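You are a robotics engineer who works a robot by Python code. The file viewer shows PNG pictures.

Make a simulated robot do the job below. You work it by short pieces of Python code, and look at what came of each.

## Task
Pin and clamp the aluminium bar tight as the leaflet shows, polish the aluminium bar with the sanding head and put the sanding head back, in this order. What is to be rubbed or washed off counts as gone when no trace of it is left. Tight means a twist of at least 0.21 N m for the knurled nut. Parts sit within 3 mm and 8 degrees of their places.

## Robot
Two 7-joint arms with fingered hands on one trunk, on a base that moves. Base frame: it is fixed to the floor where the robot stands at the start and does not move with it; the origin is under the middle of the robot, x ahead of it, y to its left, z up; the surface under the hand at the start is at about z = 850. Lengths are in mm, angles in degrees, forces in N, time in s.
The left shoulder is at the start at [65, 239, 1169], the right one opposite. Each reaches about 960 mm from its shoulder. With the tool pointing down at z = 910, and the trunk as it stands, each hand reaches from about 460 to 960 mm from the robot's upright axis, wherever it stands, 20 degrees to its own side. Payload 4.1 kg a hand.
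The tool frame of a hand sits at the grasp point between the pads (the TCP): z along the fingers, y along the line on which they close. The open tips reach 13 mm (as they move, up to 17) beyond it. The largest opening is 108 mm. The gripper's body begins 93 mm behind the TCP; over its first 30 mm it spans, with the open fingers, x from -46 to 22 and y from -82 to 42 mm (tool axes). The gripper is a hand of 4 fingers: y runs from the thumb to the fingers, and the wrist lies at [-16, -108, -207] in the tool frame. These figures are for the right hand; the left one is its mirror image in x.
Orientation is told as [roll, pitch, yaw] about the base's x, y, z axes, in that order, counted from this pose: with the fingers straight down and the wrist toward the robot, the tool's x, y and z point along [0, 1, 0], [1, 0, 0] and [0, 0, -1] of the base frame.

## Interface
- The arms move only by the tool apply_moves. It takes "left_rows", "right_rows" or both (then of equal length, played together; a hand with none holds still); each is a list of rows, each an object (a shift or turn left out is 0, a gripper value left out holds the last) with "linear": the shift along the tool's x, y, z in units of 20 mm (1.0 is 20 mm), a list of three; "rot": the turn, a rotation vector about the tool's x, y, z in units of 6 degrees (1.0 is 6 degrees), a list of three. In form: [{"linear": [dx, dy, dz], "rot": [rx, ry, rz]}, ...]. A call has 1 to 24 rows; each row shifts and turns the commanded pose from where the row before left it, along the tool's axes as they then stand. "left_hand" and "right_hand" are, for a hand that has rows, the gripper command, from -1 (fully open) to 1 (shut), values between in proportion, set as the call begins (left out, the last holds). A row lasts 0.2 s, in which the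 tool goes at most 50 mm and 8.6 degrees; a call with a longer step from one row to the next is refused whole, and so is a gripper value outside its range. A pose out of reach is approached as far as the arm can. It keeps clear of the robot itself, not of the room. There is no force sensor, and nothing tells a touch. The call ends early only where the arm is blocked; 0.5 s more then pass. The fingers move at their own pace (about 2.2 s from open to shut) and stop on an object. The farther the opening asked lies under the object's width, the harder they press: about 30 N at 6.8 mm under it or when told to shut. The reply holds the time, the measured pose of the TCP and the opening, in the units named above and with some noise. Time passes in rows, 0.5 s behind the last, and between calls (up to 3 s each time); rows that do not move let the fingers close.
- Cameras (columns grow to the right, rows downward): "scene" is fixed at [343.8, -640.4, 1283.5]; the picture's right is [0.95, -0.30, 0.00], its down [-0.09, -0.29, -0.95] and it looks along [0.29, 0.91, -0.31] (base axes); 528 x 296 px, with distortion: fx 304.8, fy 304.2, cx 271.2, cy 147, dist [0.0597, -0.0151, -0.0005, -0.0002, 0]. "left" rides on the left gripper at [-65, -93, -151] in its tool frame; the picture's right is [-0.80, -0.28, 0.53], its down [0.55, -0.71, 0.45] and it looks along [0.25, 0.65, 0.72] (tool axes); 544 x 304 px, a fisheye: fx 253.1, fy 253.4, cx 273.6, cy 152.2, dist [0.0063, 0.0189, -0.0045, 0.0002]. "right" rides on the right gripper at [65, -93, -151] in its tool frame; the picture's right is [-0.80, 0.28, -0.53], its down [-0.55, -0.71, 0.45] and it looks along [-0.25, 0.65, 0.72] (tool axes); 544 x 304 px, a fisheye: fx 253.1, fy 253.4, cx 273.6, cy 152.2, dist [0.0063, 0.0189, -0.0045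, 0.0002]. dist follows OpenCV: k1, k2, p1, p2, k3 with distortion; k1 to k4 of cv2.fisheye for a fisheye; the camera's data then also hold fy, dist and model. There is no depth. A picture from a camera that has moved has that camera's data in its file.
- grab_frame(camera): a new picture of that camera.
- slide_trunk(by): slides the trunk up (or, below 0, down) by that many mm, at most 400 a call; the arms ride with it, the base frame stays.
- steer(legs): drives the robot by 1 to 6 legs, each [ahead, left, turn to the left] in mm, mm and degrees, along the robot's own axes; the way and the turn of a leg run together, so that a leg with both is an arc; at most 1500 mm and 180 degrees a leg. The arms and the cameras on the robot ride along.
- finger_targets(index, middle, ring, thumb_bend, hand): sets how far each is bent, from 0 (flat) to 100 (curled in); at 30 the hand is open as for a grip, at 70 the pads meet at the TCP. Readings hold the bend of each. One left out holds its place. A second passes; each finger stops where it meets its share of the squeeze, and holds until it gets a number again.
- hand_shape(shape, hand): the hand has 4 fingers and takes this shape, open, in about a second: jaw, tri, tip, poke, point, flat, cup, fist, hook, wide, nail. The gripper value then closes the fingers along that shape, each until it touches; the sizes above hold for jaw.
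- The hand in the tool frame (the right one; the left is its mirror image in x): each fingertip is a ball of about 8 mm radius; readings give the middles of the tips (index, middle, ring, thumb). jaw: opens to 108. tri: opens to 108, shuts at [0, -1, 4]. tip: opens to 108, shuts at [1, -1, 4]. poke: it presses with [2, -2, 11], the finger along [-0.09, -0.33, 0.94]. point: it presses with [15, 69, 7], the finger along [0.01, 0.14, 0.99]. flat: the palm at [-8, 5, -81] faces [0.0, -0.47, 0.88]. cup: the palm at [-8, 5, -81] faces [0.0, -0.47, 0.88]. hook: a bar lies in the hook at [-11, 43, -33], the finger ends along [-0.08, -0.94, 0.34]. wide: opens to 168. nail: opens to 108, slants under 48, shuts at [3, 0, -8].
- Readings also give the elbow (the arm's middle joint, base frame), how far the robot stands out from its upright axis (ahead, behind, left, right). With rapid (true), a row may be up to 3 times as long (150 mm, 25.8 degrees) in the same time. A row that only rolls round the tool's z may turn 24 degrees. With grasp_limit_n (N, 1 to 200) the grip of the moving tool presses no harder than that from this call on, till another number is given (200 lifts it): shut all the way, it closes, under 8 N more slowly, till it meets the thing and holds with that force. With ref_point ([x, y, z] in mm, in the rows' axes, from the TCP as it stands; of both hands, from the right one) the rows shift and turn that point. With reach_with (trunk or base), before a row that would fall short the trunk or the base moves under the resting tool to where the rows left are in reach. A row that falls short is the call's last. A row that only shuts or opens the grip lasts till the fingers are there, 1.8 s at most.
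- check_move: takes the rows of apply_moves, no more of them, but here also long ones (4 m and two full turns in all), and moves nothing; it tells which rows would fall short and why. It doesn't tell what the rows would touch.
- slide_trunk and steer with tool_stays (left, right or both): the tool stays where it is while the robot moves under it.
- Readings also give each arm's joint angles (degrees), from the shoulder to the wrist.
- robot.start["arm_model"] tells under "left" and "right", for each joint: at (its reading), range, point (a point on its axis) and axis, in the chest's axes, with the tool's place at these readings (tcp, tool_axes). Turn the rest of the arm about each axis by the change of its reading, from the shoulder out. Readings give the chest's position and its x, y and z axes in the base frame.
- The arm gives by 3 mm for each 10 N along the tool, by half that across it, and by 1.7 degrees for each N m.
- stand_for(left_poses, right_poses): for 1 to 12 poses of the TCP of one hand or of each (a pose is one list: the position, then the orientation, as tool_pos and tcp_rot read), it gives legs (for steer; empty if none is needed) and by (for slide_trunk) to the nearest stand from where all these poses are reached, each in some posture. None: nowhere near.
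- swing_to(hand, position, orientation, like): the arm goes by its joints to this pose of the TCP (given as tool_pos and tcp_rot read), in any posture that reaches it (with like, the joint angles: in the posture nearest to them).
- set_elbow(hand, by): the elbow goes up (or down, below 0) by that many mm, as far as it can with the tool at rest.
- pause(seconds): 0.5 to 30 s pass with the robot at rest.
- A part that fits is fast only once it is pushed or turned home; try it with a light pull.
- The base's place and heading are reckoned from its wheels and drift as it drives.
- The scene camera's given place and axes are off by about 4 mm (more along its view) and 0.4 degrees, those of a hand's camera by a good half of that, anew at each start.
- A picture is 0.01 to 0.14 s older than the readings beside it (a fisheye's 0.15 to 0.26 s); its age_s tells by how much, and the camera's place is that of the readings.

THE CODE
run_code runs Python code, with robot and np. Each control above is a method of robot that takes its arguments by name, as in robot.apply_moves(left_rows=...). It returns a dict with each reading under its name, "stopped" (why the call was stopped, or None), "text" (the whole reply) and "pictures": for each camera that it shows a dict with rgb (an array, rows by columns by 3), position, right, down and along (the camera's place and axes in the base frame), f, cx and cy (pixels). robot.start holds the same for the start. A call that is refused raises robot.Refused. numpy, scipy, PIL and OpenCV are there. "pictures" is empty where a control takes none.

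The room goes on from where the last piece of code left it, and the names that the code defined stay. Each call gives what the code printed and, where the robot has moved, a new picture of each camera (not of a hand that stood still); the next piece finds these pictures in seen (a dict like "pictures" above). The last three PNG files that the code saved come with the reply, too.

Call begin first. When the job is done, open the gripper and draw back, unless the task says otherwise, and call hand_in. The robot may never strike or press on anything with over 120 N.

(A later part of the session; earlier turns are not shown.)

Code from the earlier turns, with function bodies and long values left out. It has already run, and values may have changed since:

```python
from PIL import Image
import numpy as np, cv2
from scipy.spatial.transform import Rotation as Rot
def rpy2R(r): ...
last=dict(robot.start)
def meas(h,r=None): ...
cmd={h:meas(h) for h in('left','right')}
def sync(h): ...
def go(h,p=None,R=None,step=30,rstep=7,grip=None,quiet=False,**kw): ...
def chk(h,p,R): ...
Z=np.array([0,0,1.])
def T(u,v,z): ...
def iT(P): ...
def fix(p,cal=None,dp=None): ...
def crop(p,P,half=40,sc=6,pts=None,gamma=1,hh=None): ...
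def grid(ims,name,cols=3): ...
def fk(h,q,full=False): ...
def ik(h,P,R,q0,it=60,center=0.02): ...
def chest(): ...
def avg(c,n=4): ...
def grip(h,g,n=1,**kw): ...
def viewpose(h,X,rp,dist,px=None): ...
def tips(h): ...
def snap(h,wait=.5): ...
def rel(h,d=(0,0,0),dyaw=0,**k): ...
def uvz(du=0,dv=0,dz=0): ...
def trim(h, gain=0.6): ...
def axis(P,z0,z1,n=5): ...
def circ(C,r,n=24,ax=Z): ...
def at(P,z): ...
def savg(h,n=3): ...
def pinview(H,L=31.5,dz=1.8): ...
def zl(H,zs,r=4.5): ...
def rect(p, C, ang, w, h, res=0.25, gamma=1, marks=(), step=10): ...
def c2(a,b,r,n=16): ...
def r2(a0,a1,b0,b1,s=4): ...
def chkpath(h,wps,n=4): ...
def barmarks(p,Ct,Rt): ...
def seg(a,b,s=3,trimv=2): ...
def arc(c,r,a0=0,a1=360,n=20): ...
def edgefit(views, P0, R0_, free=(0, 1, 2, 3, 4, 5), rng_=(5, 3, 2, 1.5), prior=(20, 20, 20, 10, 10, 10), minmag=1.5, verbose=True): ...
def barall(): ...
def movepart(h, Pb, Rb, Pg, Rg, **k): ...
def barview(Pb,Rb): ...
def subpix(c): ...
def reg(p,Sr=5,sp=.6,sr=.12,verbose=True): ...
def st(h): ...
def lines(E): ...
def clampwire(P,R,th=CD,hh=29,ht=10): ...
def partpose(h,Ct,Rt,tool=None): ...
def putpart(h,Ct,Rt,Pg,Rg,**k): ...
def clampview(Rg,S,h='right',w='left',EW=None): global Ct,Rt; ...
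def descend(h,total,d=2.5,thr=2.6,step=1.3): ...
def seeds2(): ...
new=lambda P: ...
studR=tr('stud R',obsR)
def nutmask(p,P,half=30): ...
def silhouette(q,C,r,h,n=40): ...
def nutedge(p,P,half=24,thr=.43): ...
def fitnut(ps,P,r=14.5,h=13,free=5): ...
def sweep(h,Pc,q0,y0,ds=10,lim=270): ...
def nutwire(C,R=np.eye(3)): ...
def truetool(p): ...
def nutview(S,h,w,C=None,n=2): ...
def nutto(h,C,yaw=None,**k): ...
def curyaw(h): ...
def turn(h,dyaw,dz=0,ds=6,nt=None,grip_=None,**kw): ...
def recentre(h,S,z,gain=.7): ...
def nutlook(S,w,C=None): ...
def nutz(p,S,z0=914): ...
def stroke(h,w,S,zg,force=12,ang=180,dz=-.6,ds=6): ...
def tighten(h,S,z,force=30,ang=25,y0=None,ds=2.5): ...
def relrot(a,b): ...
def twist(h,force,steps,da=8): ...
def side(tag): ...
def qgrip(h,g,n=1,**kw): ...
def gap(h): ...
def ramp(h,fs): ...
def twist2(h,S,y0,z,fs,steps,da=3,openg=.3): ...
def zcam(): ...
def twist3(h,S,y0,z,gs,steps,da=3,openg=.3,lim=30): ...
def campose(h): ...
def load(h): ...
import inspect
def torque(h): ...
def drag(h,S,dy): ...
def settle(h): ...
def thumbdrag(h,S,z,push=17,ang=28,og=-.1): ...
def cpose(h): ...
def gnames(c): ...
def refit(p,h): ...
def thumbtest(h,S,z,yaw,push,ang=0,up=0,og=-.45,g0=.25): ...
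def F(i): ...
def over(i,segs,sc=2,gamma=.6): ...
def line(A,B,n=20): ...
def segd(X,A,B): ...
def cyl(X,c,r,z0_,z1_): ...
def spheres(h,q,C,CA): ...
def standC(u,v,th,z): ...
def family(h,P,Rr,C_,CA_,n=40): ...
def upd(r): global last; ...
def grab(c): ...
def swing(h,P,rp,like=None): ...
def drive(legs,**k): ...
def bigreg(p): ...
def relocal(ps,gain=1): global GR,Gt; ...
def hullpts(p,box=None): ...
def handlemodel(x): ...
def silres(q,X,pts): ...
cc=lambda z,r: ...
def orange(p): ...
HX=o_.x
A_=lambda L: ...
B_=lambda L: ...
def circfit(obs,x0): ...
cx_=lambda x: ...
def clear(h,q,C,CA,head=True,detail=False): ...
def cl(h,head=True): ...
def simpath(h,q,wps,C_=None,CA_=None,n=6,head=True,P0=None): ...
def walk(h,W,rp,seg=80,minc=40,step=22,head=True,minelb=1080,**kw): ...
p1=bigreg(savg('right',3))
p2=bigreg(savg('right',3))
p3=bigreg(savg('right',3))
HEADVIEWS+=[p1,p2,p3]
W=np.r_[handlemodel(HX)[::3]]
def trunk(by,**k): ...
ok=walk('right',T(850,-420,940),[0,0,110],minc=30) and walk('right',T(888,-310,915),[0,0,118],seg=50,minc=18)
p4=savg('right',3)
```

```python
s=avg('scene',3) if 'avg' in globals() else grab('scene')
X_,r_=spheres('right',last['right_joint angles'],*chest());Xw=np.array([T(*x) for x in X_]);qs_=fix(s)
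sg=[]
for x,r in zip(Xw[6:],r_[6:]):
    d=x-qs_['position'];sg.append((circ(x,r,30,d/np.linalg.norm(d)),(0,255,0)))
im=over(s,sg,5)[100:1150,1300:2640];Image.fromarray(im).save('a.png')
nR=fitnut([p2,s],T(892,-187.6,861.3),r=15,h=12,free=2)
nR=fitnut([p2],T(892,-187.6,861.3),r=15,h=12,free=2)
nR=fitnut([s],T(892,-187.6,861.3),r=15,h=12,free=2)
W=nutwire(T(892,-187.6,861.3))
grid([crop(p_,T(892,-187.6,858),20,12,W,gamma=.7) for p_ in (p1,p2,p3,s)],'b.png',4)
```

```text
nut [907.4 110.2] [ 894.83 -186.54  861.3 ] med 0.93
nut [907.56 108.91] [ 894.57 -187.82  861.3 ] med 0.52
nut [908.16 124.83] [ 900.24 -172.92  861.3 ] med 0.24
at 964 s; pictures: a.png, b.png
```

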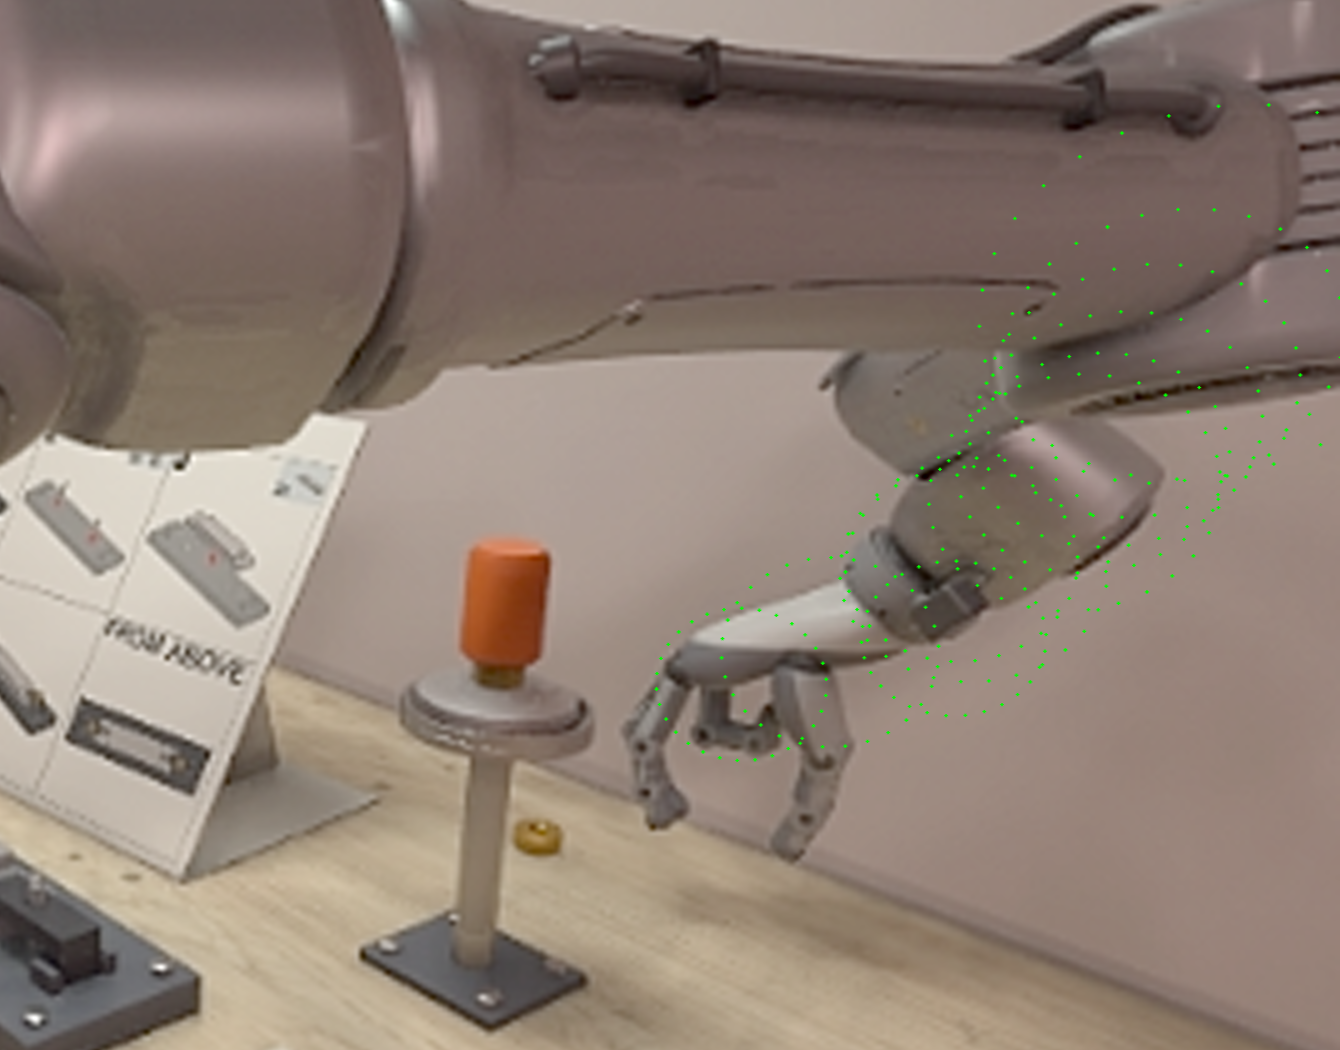

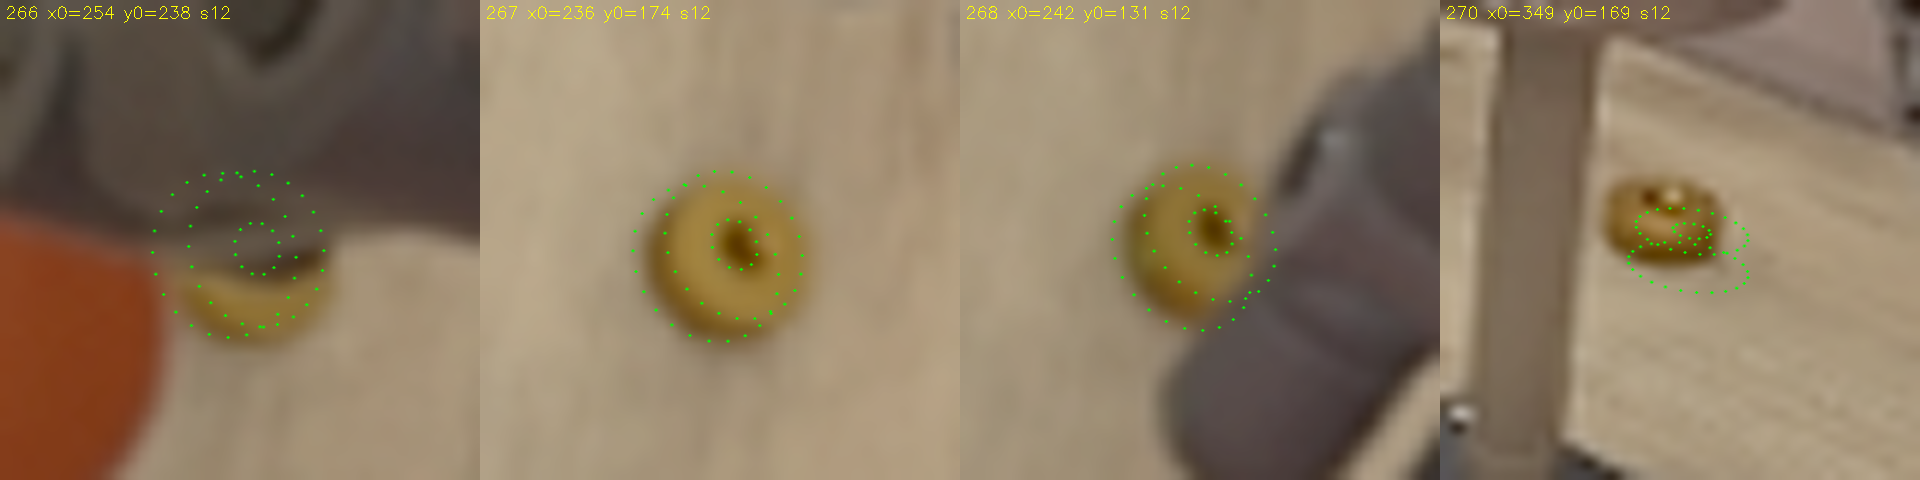

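```python
C_,CA_=chest();P_,R_,ax_,pt_=fk('right',last['right_joint angles'],True);pt_=pt_@CA_.T+C_;ax_=ax_@CA_.T
print(iT(pt_).round(),iT(ax_).round(2),iT(C_+CA_@P_),iT(meas('right')[0]))
sg=[(line(pt_[4],pt_[4]+ax_[4]*330*np.sign(ax_[4]@(pt_[5]-pt_[4])),34),(255,0,0)),(line(pt_[5]-ax_[5]*80,pt_[5]+ax_[5]*80,17),(0,255,0)),(line(pt_[6]-ax_[6]*80,pt_[6]+ax_[6]*80,17),(0,0,255)),(tips('right'),(255,255,0)),([pt_[5],pt_[6]],(255,255,255))]
im=over(s,sg,7)[400:1500,2300:3696];Image.fromarray(im).save('a.png')
print(last['stands out'])
```

```text
[[ 210. -398. 1259.]
 [ 273. -436. 1268.]
 [ 379. -480. 1268.]
 [ 638. -556. 1258.]
 [ 735. -513. 1231.]
 [ 921. -420. 1123.]
 [ 916. -387. 1079.]] [[ 0.68 -0.67  0.29]
 [-0.24 -0.58 -0.78]
 [ 0.92 -0.39  0.  ]
 [ 0.13  0.32  0.94]
 [ 0.72  0.62 -0.31]
 [ 0.37 -0.72 -0.59]
 [-0.09  0.6  -0.79]] [ 887.88 -313.57  916.93] [ 889.15 -309.97  916.1 ]
[670.0, 289.0, 677.0, 745.0]
at 964 s; pictures: a.png
```

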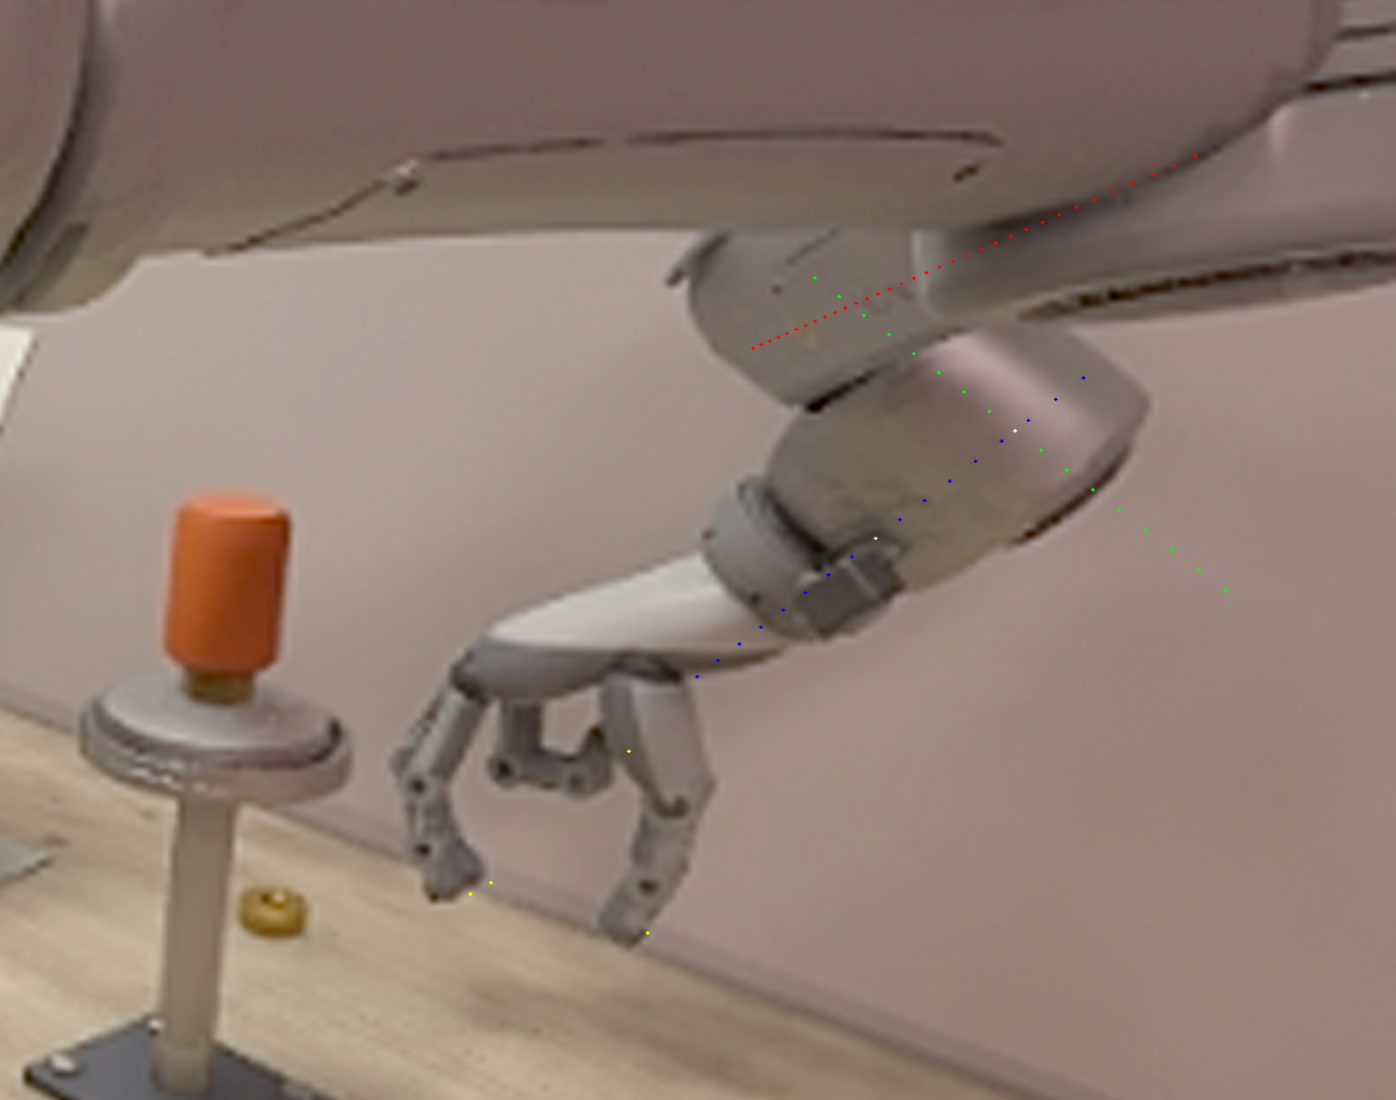

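```python
nutR=T(894.5,-188,861.3)
ok=walk('right',T(893,-250,900),[0,0,114],seg=40,minc=15,step=12,grip=.12) and walk('right',at(nutR,888),[0,0,114],seg=35,minc=15,step=10)
a=savg('right',3);x_=fitnut([a],nutR,r=15,h=12,free=2);P_,R_=a['tool'];print('nut in tool',R_.T@(np.r_[x_,861.3]-P_),last['right_shape'],last['right_fingertips'])
grid([crop(a,nutR,50,9,nutwire(np.r_[x_,861.3]),gamma=.6)],'a.png',1)
```

```text
right [ 894.35 -249.8   901.5 ] [59.2, 73.8, -76.3, 63.3, 135.0, -50.5, -68.3] elbow [ 650. -518. 1253.] ({'post': (97, 15), 'tray': (55, 15), 'leaf': (161, 16), 'wall': (31, 11), 'bench': (91, 16), 'head': (74, 15)}, 251) chest z 1261.2
right [ 894.38 -188.44  889.  ] [61.6, 66.0, -76.8, 57.5, 132.1, -49.7, -65.4] elbow [ 652. -462. 1235.] ({'post': (66, 15), 'tray': (25, 15), 'leaf': (128, 16), 'wall': (30, 11), 'bench': (79, 16), 'head': (46, 15)}, 252) chest z 1264.2
nut [908.11 109.09] [ 895.15 -187.82  861.3 ] med 0.34
nut in tool [ 0.97  0.63 27.94] tri [[9.0, 31.3, 3.3], [-9.6, 30.9, 4.1], [-26.8, -7.5, -59.8], [-2.9, -32.1, 2.4]]
at 969 s; pictures: scene, right, a.png
```

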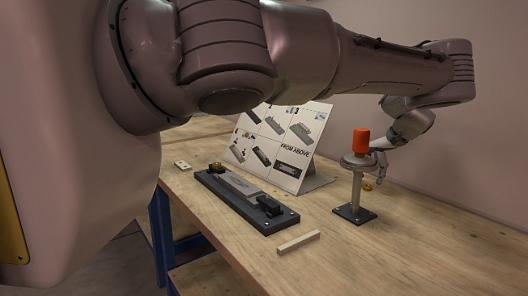

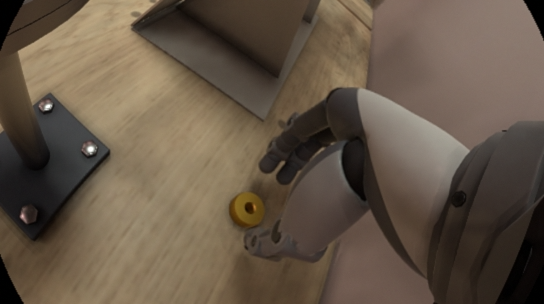

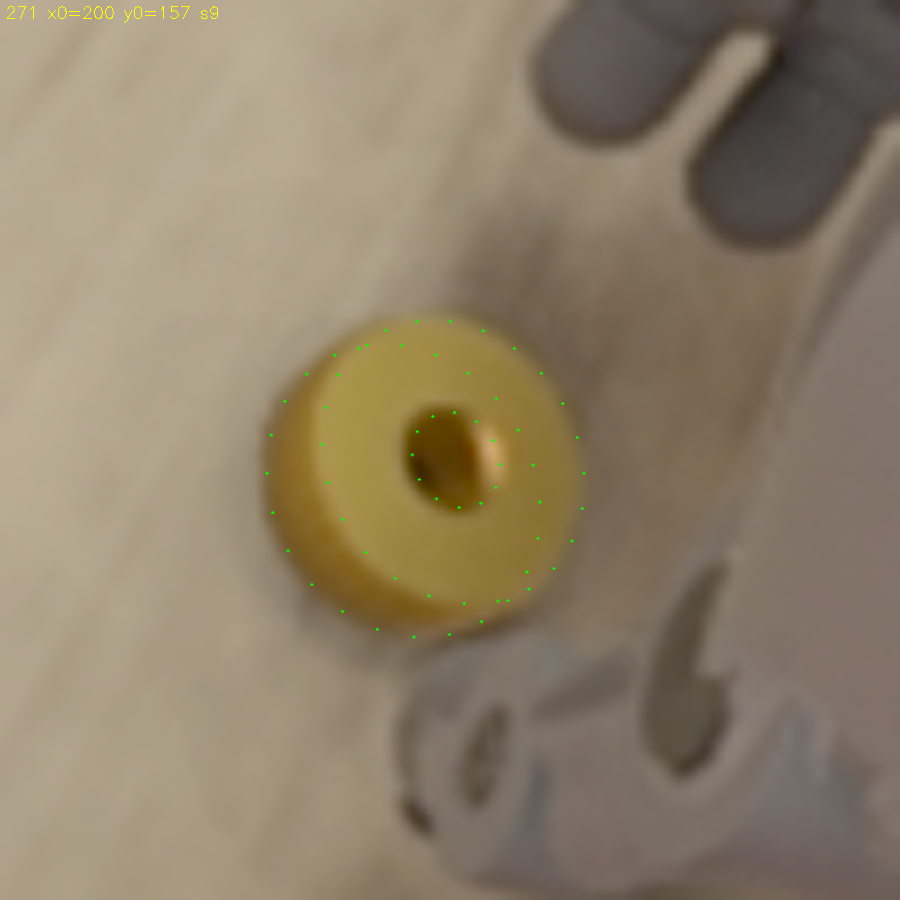

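```python
nutR=np.r_[x_,861.3];trim('right',.7)
go('right',at(nutR,869)-rpy2R([0,0,114])@np.array([.3,1,0]),[0,0,114],step=6);cl('right')
a=savg('right',3);x_=fitnut([a],nutR,r=15,h=12,free=2);P_,R_=a['tool'];print('nut in tool',R_.T@(np.r_[x_,861.3]-P_))
descend('right',8,d=2,thr=2.6)
a=savg('right',3);x_=fitnut([a],nutR,r=15,h=12,free=2);P_,R_=a['tool'];print('nut in tool',R_.T@(np.r_[x_,861.3]-P_));cl('right')
grid([crop(a,nutR,50,9,nutwire(np.r_[x_,861.3]),gamma=.6)],'a.png',1)
```

```text
right t 970.7 at [910.54 109.64 867.4 ] rpy [ -0.1   -0.1  113.73] err [ 1.75  1.34 -1.6 ] [ 0.13 -0.05 -0.27] w 47.6
right [ 897.62 -188.08  867.4 ] [59.7, 63.7, -75.3, 54.3, 131.9, -50.0, -67.5] elbow [ 652. -455. 1220.] ({'post': (60, 15), 'tray': (20, 15), 'leaf': (137, 16), 'wall': (30, 11), 'bench': (57, 16), 'head': (47, 15)}, 252) chest z 1264.2
nut [908.71 110.07] [ 896.03 -187.09  861.3 ] med 0.35
nut in tool [1.04 1.82 7.74]
  z 866.9 err [ 1.58  0.43 -0.1 ] w 47.6
  z 864.3 err [ 1.1  -0.48 -0.7 ] w 47.6
  z 863.1 err [1.47 0.63 0.1 ] w 47.6
  z 862.9 err [1.48 0.13 1.9 ] w 47.6
nut [908.62 109.82] [ 895.86 -187.29  861.3 ] med 0.4
nut in tool [1.59 1.54 1.55]
right [ 897.08 -189.17  862.9 ] [59.0, 62.9, -74.5, 52.9, 131.9, -50.3, -68.3] elbow [ 651. -452. 1216.] ({'post': (59, 15), 'tray': (21, 15), 'leaf': (140, 16), 'wall': (29, 11), 'bench': (51, 16), 'head': (48, 15)}, 251) chest z 1264.2
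at 975 s; pictures: scene, right, a.png
```

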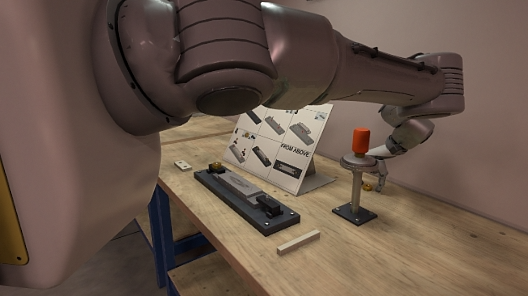

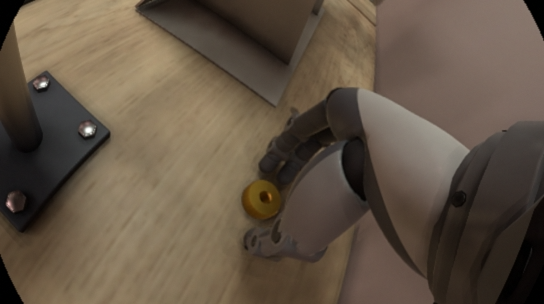

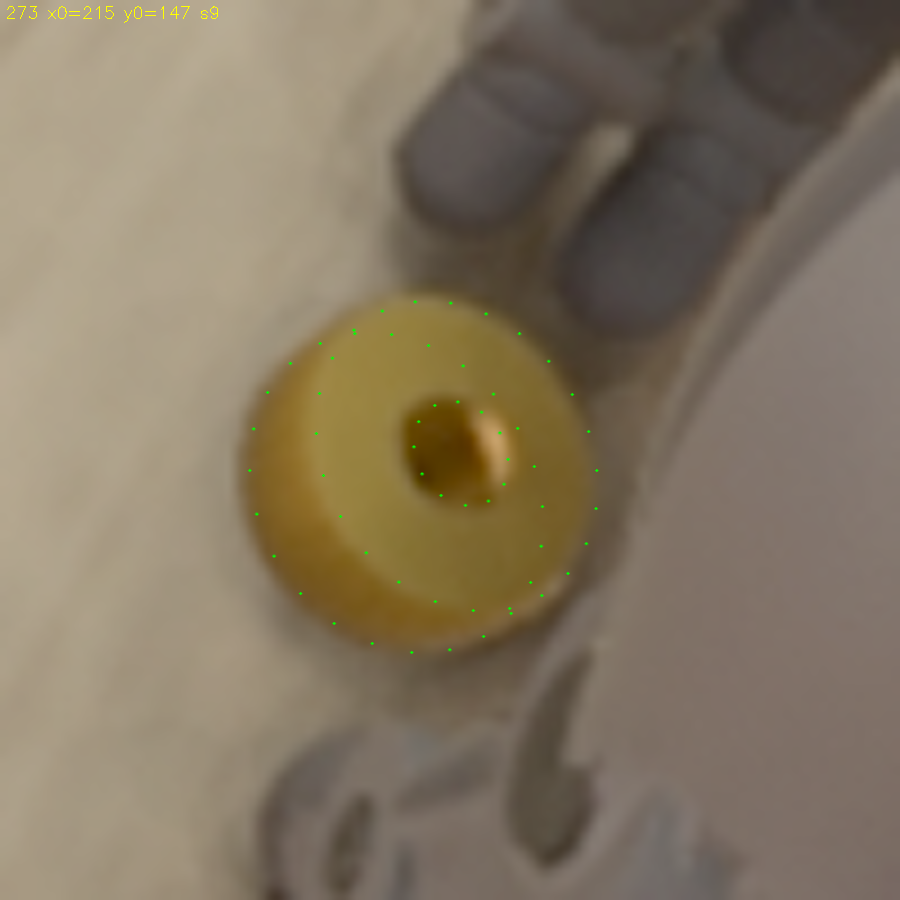

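```python
rel('right',(0,0,.8),quiet=True)
grip('right',1,grasp_limit_n=10);grip('right',1,n=2)
a=savg('right',3)
rel('right',(0,0,28),step=6)
b=savg('right',3);P_,R_=b['tool'];Nt=np.array([.8,-.4,1.7]);print(last['right_fingertips'],last['right_gripper_width'])
grid([crop(a,nutR,45,9,nutwire(a['tool'][0]+a['tool'][1]@Nt),gamma=.6),crop(b,P_,45,9,nutwire(P_+R_@Nt),gamma=.6)],'a.png',2)
```

```text
right g 1 w 35.9 bend [57.0, 58.0, 95.0, 56.0] tips [[10.4, 24.9, 5.0], [-9.6, 23.9, 3.1], [-26.8, -7.5, -59.8], [-1.9, -25.5, 2.1]] pos [910.06, 109.12, 863.2]
right g 1 w 22.9 bend [62.0, 64.0, 96.0, 59.0] tips [[8.7, 17.7, 3.7], [-10.3, 15.9, 4.0], [-26.8, -7.9, -61.8], [-1.0, -22.0, 2.5]] pos [910.2, 107.53, 862.9]
right t 979.0 at [910.09 107.93 889.9 ] rpy [ -0.3   -0.1  113.73] err [ 1.3  -0.37  0.1 ] [ 0.21 -0.23 -0.27] w 21.3
[[9.8, 18.3, 4.3], [-9.1, 14.6, 4.3], [-27.2, -4.0, -71.7], [-1.0, -22.0, 2.5]] 22.2
at 979 s; pictures: scene, right, a.png
```

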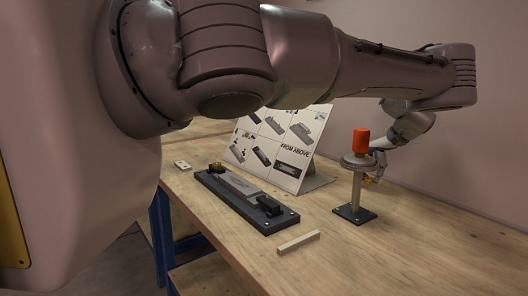

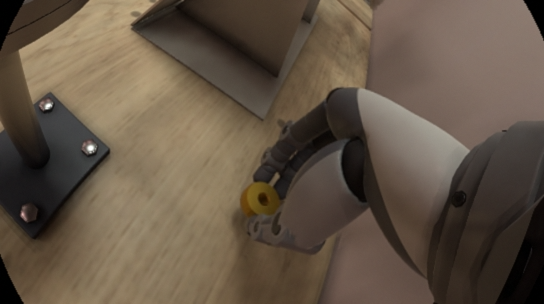

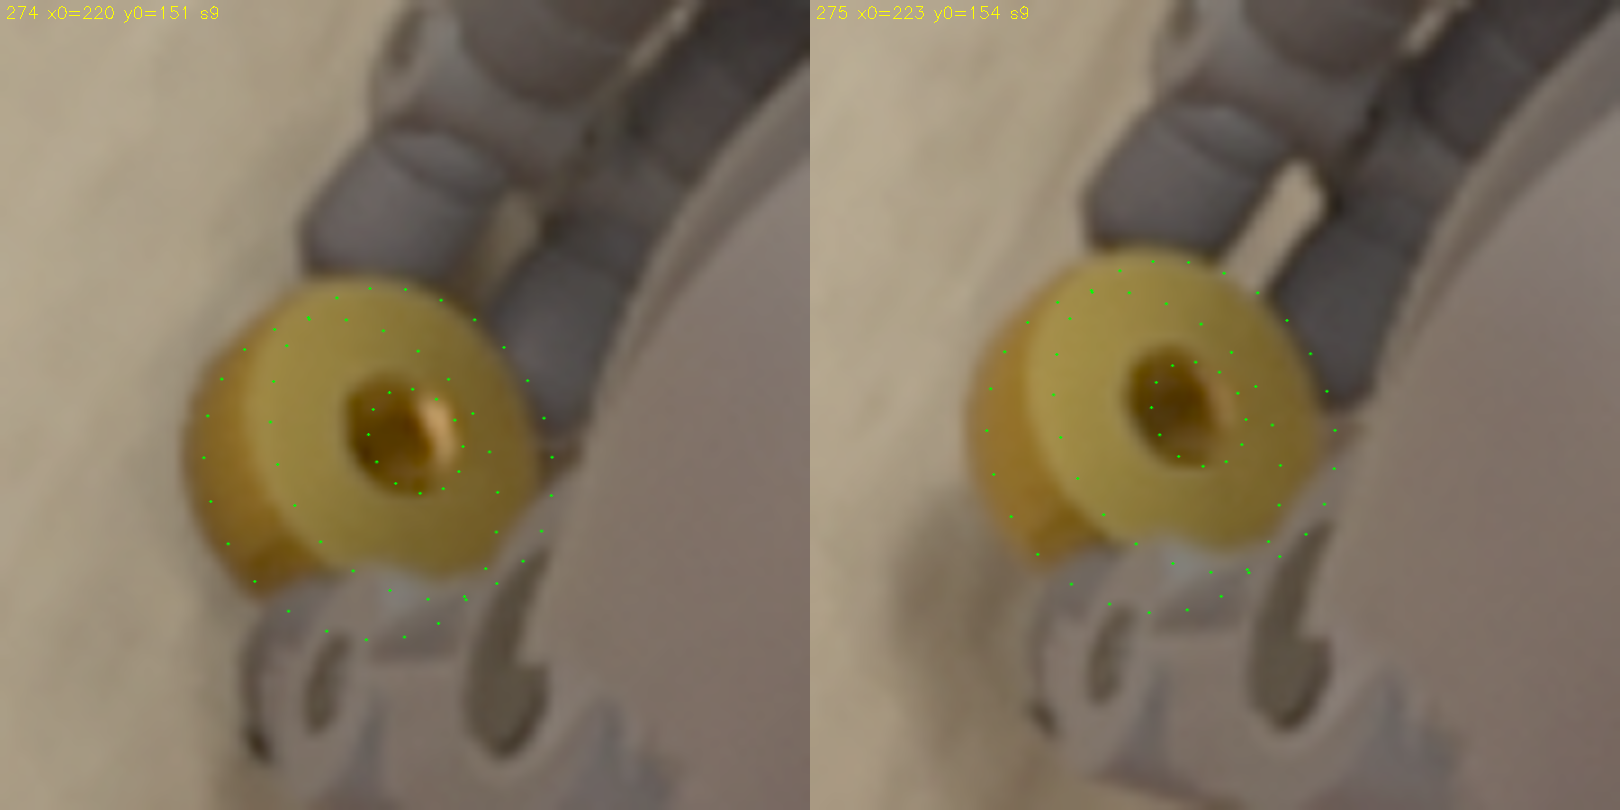

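```python
ok=walk('right',T(893,-260,905),[0,0,114],seg=40,minc=15,step=12) and walk('right',T(850,-420,950),[0,0,108],seg=60,minc=20,step=18) and walk('right',T(790,-440,1150),[0,0,100],step=20)
print(last['right_fingertips'],last['right_gripper_width'])
```

```text
right [ 893.66 -260.79  904.1 ] [56.7, 74.9, -72.6, 64.4, 133.1, -51.4, -67.7] elbow [ 646. -525. 1248.] ({'post': (104, 15), 'tray': (62, 15), 'leaf': (168, 16), 'wall': (31, 11), 'bench': (93, 16), 'head': (81, 15)}, 250) chest z 1261.5
right [ 850.96 -419.67  950.6 ] [44.4, 97.6, -68.7, 82.2, 143.8, -47.8, -72.8] elbow [ 586. -647. 1320.] ({'post': (132, 16), 'tray': (92, 16), 'leaf': (284, 16), 'wall': (86, 12), 'bench': (138, 16), 'head': (119, 16)}, 246) chest z 1259.8
right [ 791.31 -440.39 1149.8 ] [54.3, 120.0, -62.5, 101.5, 140.8, -54.4, -49.3] elbow [ 492. -708. 1424.] ({'post': (238, 16), 'tray': (204, 16), 'leaf': (315, 16), 'wall': (155, 12), 'bench': (338, 16), 'head': (161, 16)}, 227) chest z 1258.3
[[9.8, 18.3, 4.3], [-9.8, 15.3, 4.1], [-27.2, -4.0, -71.7], [-1.5, -22.6, 3.0]] 21.9
at 990 s; pictures: scene, right
```

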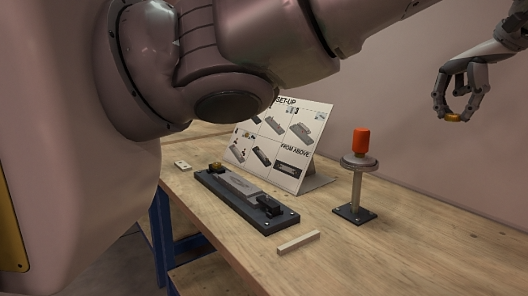

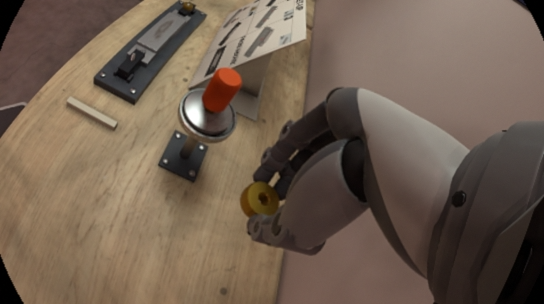

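```python
trunk(72)
ok=walk('right',T(700,-250,1165),[0,0,100]) and walk('right',T(570,-20,1130),[0,0,100]) and walk('right',T(400,110,1090),[0,0,95])
print(last['right_fingertips'],last['right_gripper_width'])
def yawscan(h,P,C_,CA_,seed,y0):
    q,e=ik(h,CA_.T@(P-C_),CA_.T@rpy2R([0,0,y0]),seed,80)
    if e>1: return None
    out=[]
    for s in(-1,1):
        qq=q.copy();y=y0
        while abs(y-y0)<270:
            q2,e=ik(h,CA_.T@(P-C_),CA_.T@rpy2R([0,0,y+s*10]),qq,16)
            if e>2 or abs(q2-qq).max()>35: break
            qq=q2;y+=s*10
        out.append((y,qq.round().tolist()))
    return q.round(),out
for cand in [(0,0,-18.7,1335),(0,0,-18.7,1420),(-80,0,-18.7,1335),(0,100,0,1335),(-80,50,0,1335),(-80,50,0,1250),(-120,-100,10,1335)]:
    print(cand,yawscan('right',at(studR,914),*standC(*cand),[60,40,-60,115,45,-75,60],20))
```

```text
right [ 697.85 -251.62 1165.4 ] [48.8, 106.5, -53.3, 128.2, 99.8, -39.1, 1.3] elbow [ 559. -669. 1445.] ({'post': (205, 16), 'tray': (188, 16), 'leaf': (180, 16), 'wall': (248, 12), 'bench': (354, 16), 'head': (113, 16)}, 252) chest z 1330.6
right [ 567.86  -20.71 1128.5 ] [60.2, 65.5, -58.8, 129.5, 59.2, -63.5, 44.6] elbow [ 651. -463. 1305.] ({'post': (269, 6), 'tray': (241, 6), 'leaf': (200, 16), 'wall': (276, 4), 'bench': (319, 16), 'head': (181, 6)}, 256) chest z 1331.0
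right [ 398.83  108.93 1091.5 ] [67.6, 33.6, -69.8, 122.2, 40.7, -81.1, 68.8] elbow [ 602. -264. 1243.] ({'post': (193, 4), 'tray': (164, 4), 'leaf': (226, 4), 'wall': (327, 4), 'bench': (282, 16), 'head': (108, 4)}, 259) chest z 1331.7
[[9.3, 18.2, 4.2], [-10.3, 15.1, 3.3], [-27.2, -4.0, -71.7], [-0.7, -22.2, 2.6]] 21.7
(0, 0, -18.7, 1335) (array([ 49.,  27., -79., 109.,  16., -76.,  75.]), [(-70, [72.0, 9.0, -91.0, 89.0, 62.0, -110.0, 167.0]), (260, [87.0, 4.0, -104.0, 76.0, 97.0, -96.0, -172.0])])
(0, 0, -18.7, 1420) (array([ 39.,  22., -77.,  97.,   8., -67.,  71.]), [(-90, [36.0, -21.0, -34.0, 49.0, -19.0, -114.0, 134.0]), (240, [74.0, -4.0, -101.0, 51.0, 95.0, -97.0, -168.0])])
(-80, 0, -18.7, 1335) (array([ 53.,  21., -75.,  94.,  22., -69.,  69.]), [(-100, [71.0, -11.0, -74.0, 38.0, 57.0, -111.0, 161.0]), (150, [74.0, -4.0, -54.0, 23.0, 93.0, -95.0, -114.0])])
(0, 100, 0, 1335) (array([ 29.,  59., -64., 124.,  13., -69.,  78.]), [(-70, [58.0, 45.0, -84.0, 114.0, 57.0, -112.0, 172.0]), (280, [86.0, 41.0, -117.0, 111.0, 81.0, -85.0, -172.0])])
(-80, 50, 0, 1335) (array([ 39.,  49., -66., 111.,  19., -69.,  75.]), [(-80, [67.0, 33.0, -86.0, 91.0, 68.0, -108.0, 172.0]), (250, [79.0, 29.0, -101.0, 78.0, 98.0, -96.0, -169.0])])
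(-80, 50, 0, 1250) (array([ 49.,  55., -68., 120.,  29., -75.,  79.]), [(-70, [84.0, 40.0, -99.0, 103.0, 79.0, -100.0, 170.0]), (260, [89.0, 35.0, -102.0, 90.0, 100.0, -98.0, -172.0])])
(-120, -100, 10, 1335) (array([ 45.,  42., -70., 106.,  19., -77.,  86.]), [(-70, [69.0, 27.0, -87.0, 82.0, 69.0, -107.0, 170.0]), (260, [80.0, 22.0, -100.0, 67.0, 99.0, -98.0, -172.0])])
at 1007 s; pictures: scene, right, left
```

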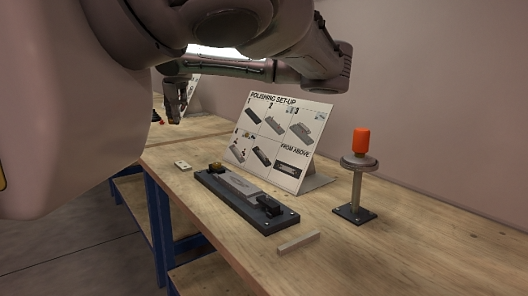

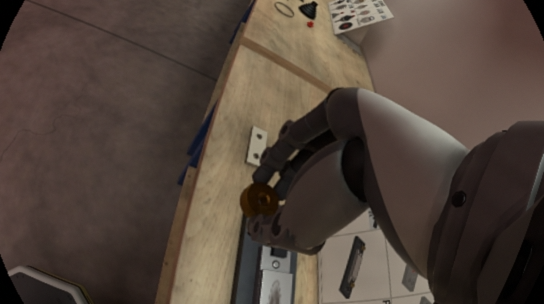

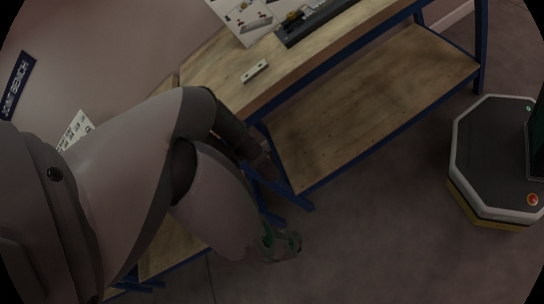

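```python
drive([[0,0,-63.8]]);cl('right');cl('left')
Cn,CAn=chest();d_=CAn.T@(np.array([3.,0,0])-Cn);print(d_,np.degrees(np.arctan2(CAn[1,0],CAn[0,0])))
drive([[d_[0],d_[1],0]]);cl('right');cl('left')
pa=bigreg(savg('left',2));pb=bigreg(savg('right',2));print(last['right_fingertips'])
```

```text
None [144.3, -295.2, -0.7] chest [  45.46 -327.63 1331.6 ] hands [ 563.84   50.91 1076.9 ] [ 594.4  -446.19 1091.4 ]
right [ 594.4  -446.19 1091.4 ] [67.6, 33.6, -69.8, 122.1, 40.7, -81.0, 68.8] elbow [ 357. -797. 1242.] ({'post': (229, 16), 'tray': (190, 16), 'leaf': (375, 16), 'wall': (351, 16), 'bench': (282, 16), 'head': (171, 16)}, 20) chest z 1331.6
left [ 563.84   50.91 1076.9 ] [-40.1, 78.8, 36.5, 124.2, 104.7, -59.4, -34.2] elbow [ 196.  263. 1300.] ({'post': (323, 16), 'tray': (281, 16), 'leaf': (177, 16), 'wall': (387, 16), 'bench': (268, 16), 'head': (282, 16)}, 532) chest z 1331.6
[ -136.27   300.75 -1331.43] 0.9847170292400147
None [14.1, 2.1, -0.6] chest [  10.01   -0.44 1331.2 ] hands [ 526.58  375.62 1074.8 ] [ 557.28 -120.05 1091.4 ]
right [ 557.28 -120.05 1091.4 ] [67.6, 33.6, -69.8, 122.1, 40.7, -81.0, 68.8] elbow [ 315. -472. 1242.] ({'post': (220, 16), 'tray': (181, 16), 'leaf': (196, 16), 'wall': (387, 16), 'bench': (282, 16), 'head': (160, 16)}, 243) chest z 1331.2
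left [ 526.58  375.62 1074.8 ] [-40.1, 78.8, 36.5, 124.2, 104.7, -59.4, -34.3] elbow [ 162.  591. 1299.] ({'post': (620, 16), 'tray': (579, 16), 'leaf': (191, 16), 'wall': (421, 16), 'bench': (267, 16), 'head': (593, 16)}, 856) chest z 1331.2
reg 276 49 dp [16.42 -3.45  0.58  0.15  0.1  -1.06] med px 0.08
reg 276 61 dp [16.33 -3.44  0.56  0.15  0.08 -1.06] med px 0.077
reg 277 68 dp [ 8.36 -6.88  0.09 -0.06  0.05 -1.12] med px 0.076
reg 277 99 dp [ 8.15 -6.86  0.12 -0.06  0.01 -1.13] med px 0.061
[[10.1, 16.4, 4.3], [-10.3, 15.1, 3.3], [-27.2, -4.0, -71.7], [-0.7, -22.2, 2.6]]
at 1016 s; pictures: scene, right, left
```

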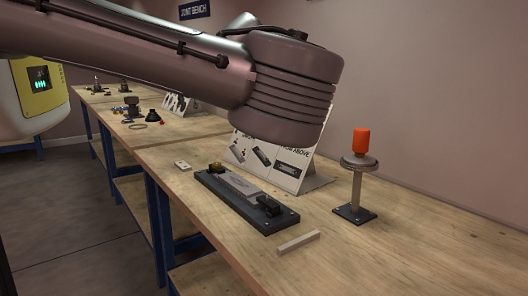

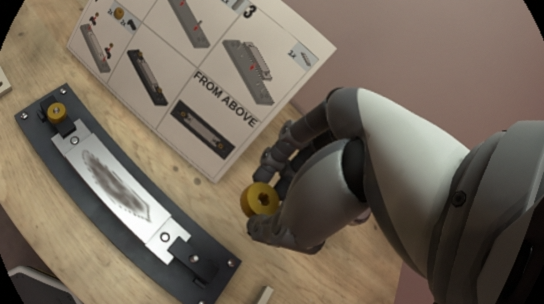

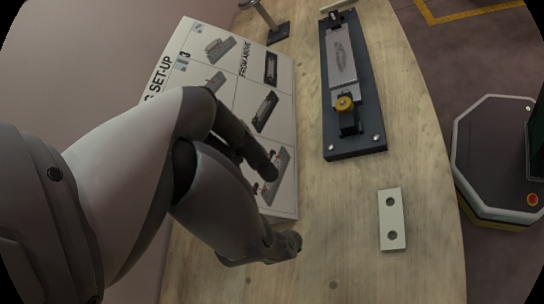

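```python
relocal([pa,pb]);sync('left');sync('right')
ok=walk('right',at(studR,1000),[0,0,80],step=18) and walk('right',at(studR,955),[0,0,135],step=15)
print(chkpath('left',[(T(520,200,1030),[-5,-10,-20]),(T(535,25,975),[-10,-15,-8])],5))
```

```text
drift now 0.33 [-0.    1.06  0.  ]
right [ 536.15 -143.32 1001.  ] [66.7, 41.3, -78.3, 115.3, 65.9, -46.5, 9.7] elbow [ 286. -515. 1252.] ({'post': (186, 16), 'tray': (144, 16), 'leaf': (176, 16), 'wall': (411, 16), 'bench': (191, 16), 'head': (148, 14)}, 187) chest z 1331.7
right [ 536.31 -141.58  955.5 ] [70.1, 28.7, -74.5, 88.8, 110.1, -68.6, -71.0] elbow [ 339. -444. 1243.] ({'post': (139, 12), 'tray': (100, 12), 'leaf': (166, 14), 'wall': (355, 11), 'bench': (145, 16), 'head': (83, 11)}, 274) chest z 1333.2
every row is in reach
left fingertips at the last pose, as now bent (base frame): [[530.0, 187.0, 980.0], [486.0, 212.0, 1022.0], [484.0, 232.0, 1026.0], [472.0, 199.0, 964.0]]
at 1023 s; pictures: scene, right
```

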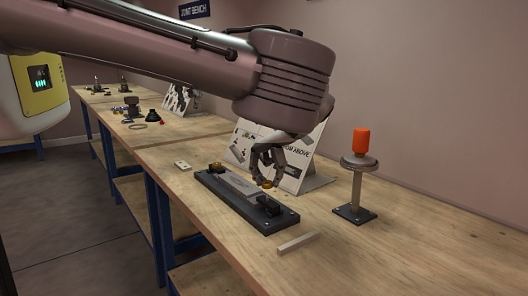

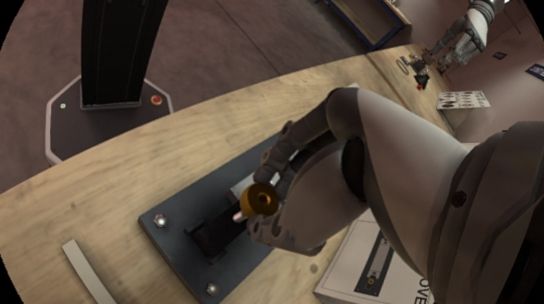

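```python
ok=walk('left',T(520,200,1030),[-5,-10,-20],minelb=1000) and walk('left',T(535,25,975),[-10,-15,-8],minelb=1000,minc=20)
Nt=np.array([2.5,-.6,1.7])
cmd['right']=cpose('right');nutto('right',at(studR,934),135,step=8)
a,b=nutview(studR,'right','left')
```

```text
left [ 520.37  200.69 1032.  ] [-27.8, 79.4, -5.1, 144.1, 31.9, -36.6, 44.4] elbow [ 214.  575. 1270.] ({'post': (473, 16), 'tray': (432, 16), 'leaf': (184, 16), 'wall': (430, 16), 'bench': (223, 16), 'head': (449, 16)}, 854) chest z 1333.2
left [536.   25.  976.1] [3.1, 47.6, -40.2, 138.3, 0.4, -63.5, 59.6] elbow [ 286.  442. 1060.] ({'post': (315, 16), 'tray': (275, 16), 'leaf': (160, 16), 'wall': (420, 16), 'bench': (167, 16), 'head': (299, 16)}, 798) chest z 1332.5
right t 1031.4 at [555.48  41.05 934.7 ] rpy [  0.1    0.2  135.43] err [ 1.17  0.79 -1.  ] [-0.21 -0.07  0.43] w 22.0
reg 279 20 dp [-0.58 -0.15 -0.06 -0.   -0.01 -0.07] med px 0.09
reg 280 29 dp [-0.15  0.02  0.53  0.   -0.03  0.01] med px 0.08
tool [ 538.71 -139.22  934.89] nut off stud [ 0.76  0.36 17.79] [[9.7, 17.1, 4.0], [-10.0, 14.7, 4.5], [-27.2, -4.0, -71.7], [-0.7, -22.5, 3.4]]
at 1032 s; pictures: scene, right, left, a.png
```

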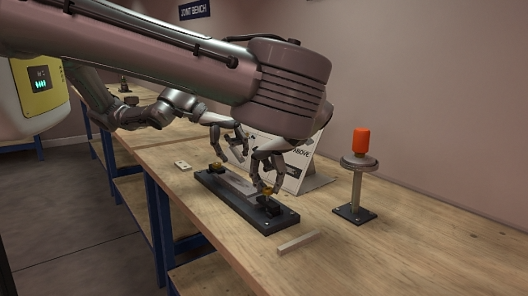

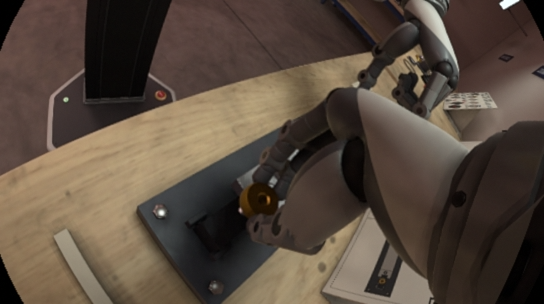

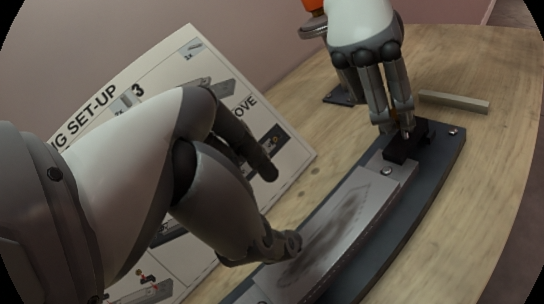

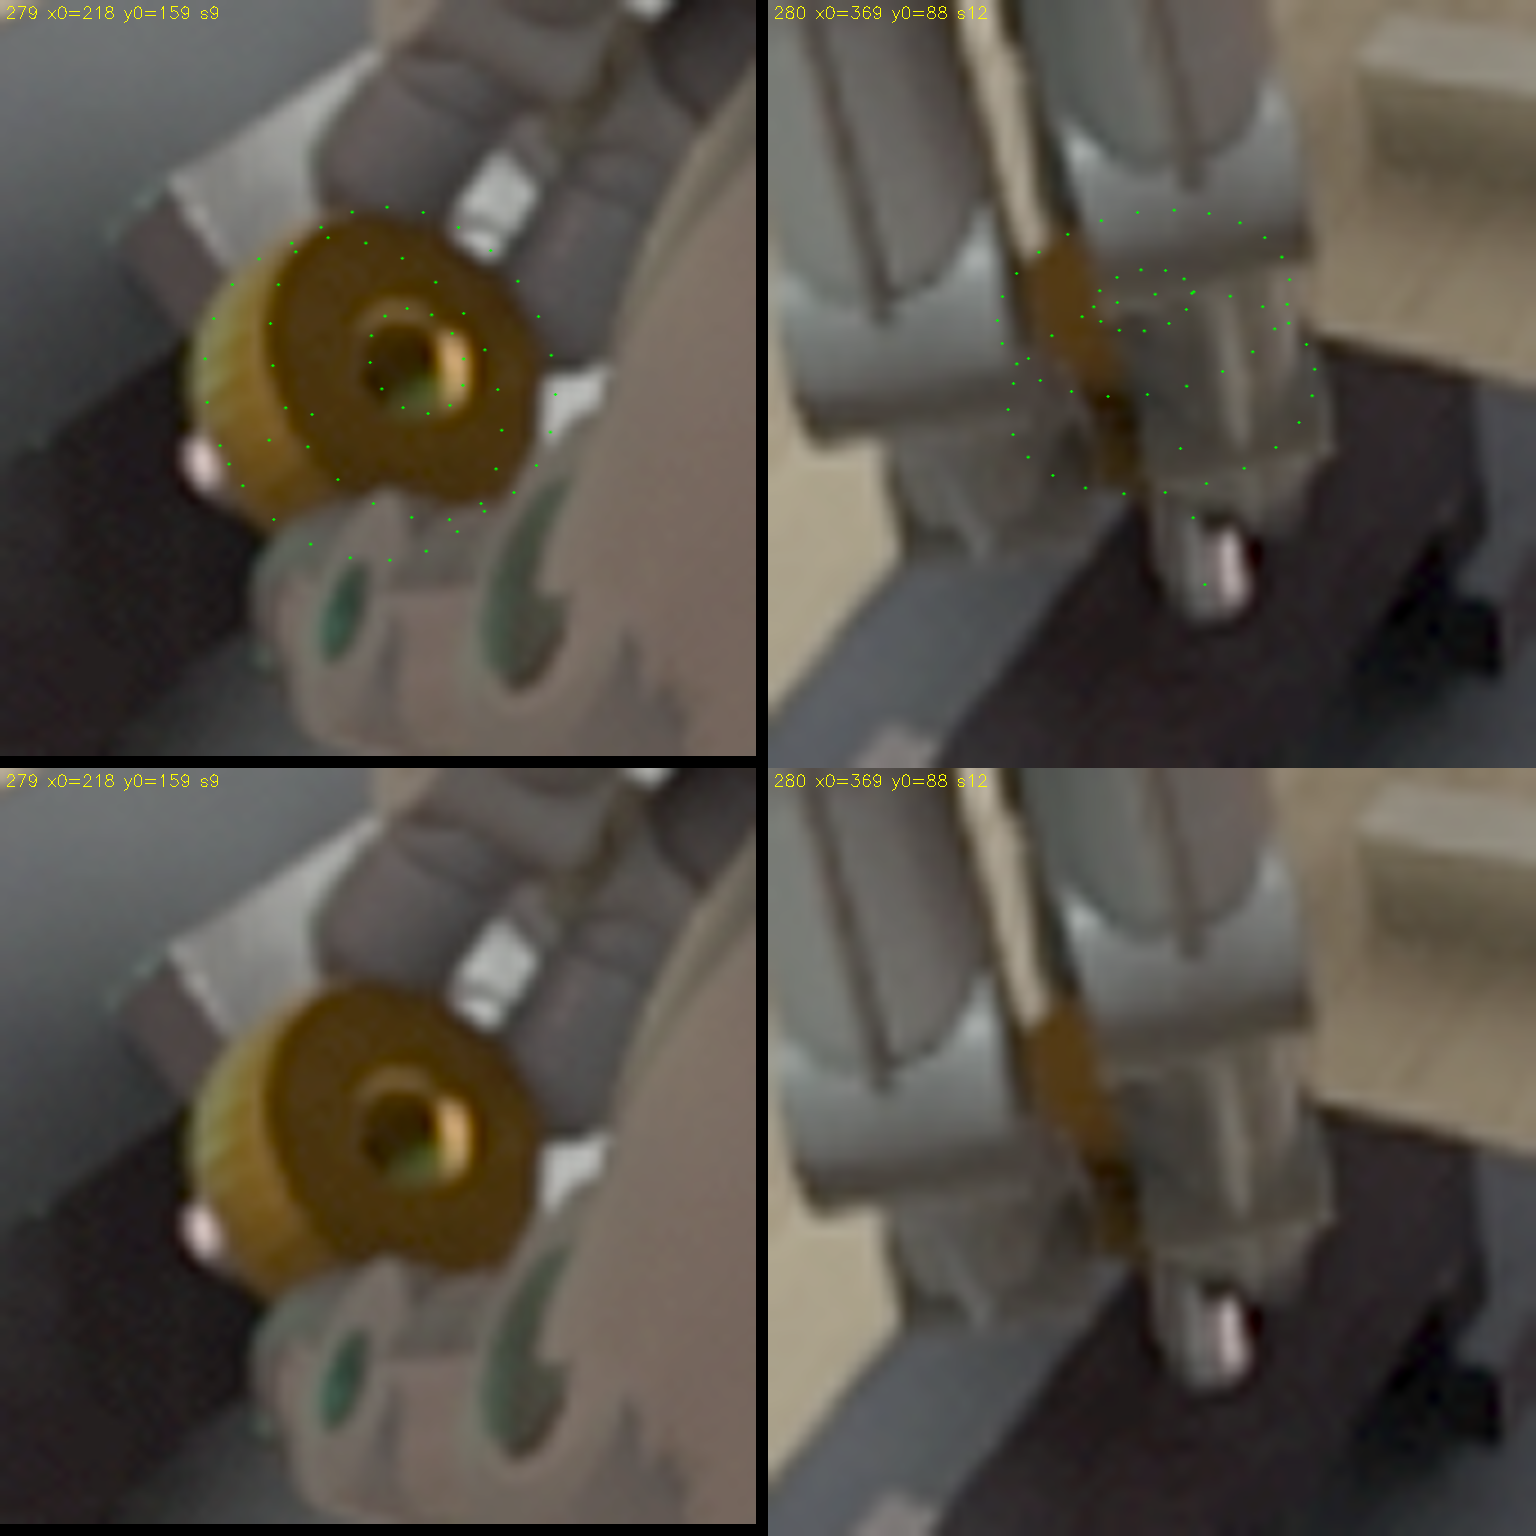

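```python
rel('right',(0,0,5),quiet=True)
ok=turn('right',-95,0,ds=6);cl('right')
a=reg(savg('right',3));b=reg(savg('left',3));P_,R_=truetool(a);Cn=P_+R_@Nt
grid([crop(a,Cn-6*Z,32,14,None,gamma=.6),crop(b,Cn-6*Z,28,16,None,gamma=.6)],'a.png',2);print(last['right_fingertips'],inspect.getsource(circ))
```

```text
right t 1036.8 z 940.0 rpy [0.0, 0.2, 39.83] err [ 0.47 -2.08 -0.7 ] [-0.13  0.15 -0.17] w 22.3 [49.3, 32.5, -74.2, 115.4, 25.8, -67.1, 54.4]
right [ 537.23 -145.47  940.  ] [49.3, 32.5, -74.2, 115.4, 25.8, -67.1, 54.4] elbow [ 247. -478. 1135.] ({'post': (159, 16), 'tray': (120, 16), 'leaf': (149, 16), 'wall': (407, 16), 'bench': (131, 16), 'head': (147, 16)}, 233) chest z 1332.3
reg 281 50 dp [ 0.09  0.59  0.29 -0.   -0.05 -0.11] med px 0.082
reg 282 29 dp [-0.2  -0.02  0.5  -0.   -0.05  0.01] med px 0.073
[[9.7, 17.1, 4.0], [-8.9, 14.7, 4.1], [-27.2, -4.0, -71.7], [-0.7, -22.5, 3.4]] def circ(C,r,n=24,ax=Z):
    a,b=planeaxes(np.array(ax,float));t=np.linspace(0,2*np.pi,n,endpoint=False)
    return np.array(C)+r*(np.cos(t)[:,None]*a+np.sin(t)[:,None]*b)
at 1038 s; pictures: scene, right, a.png
```

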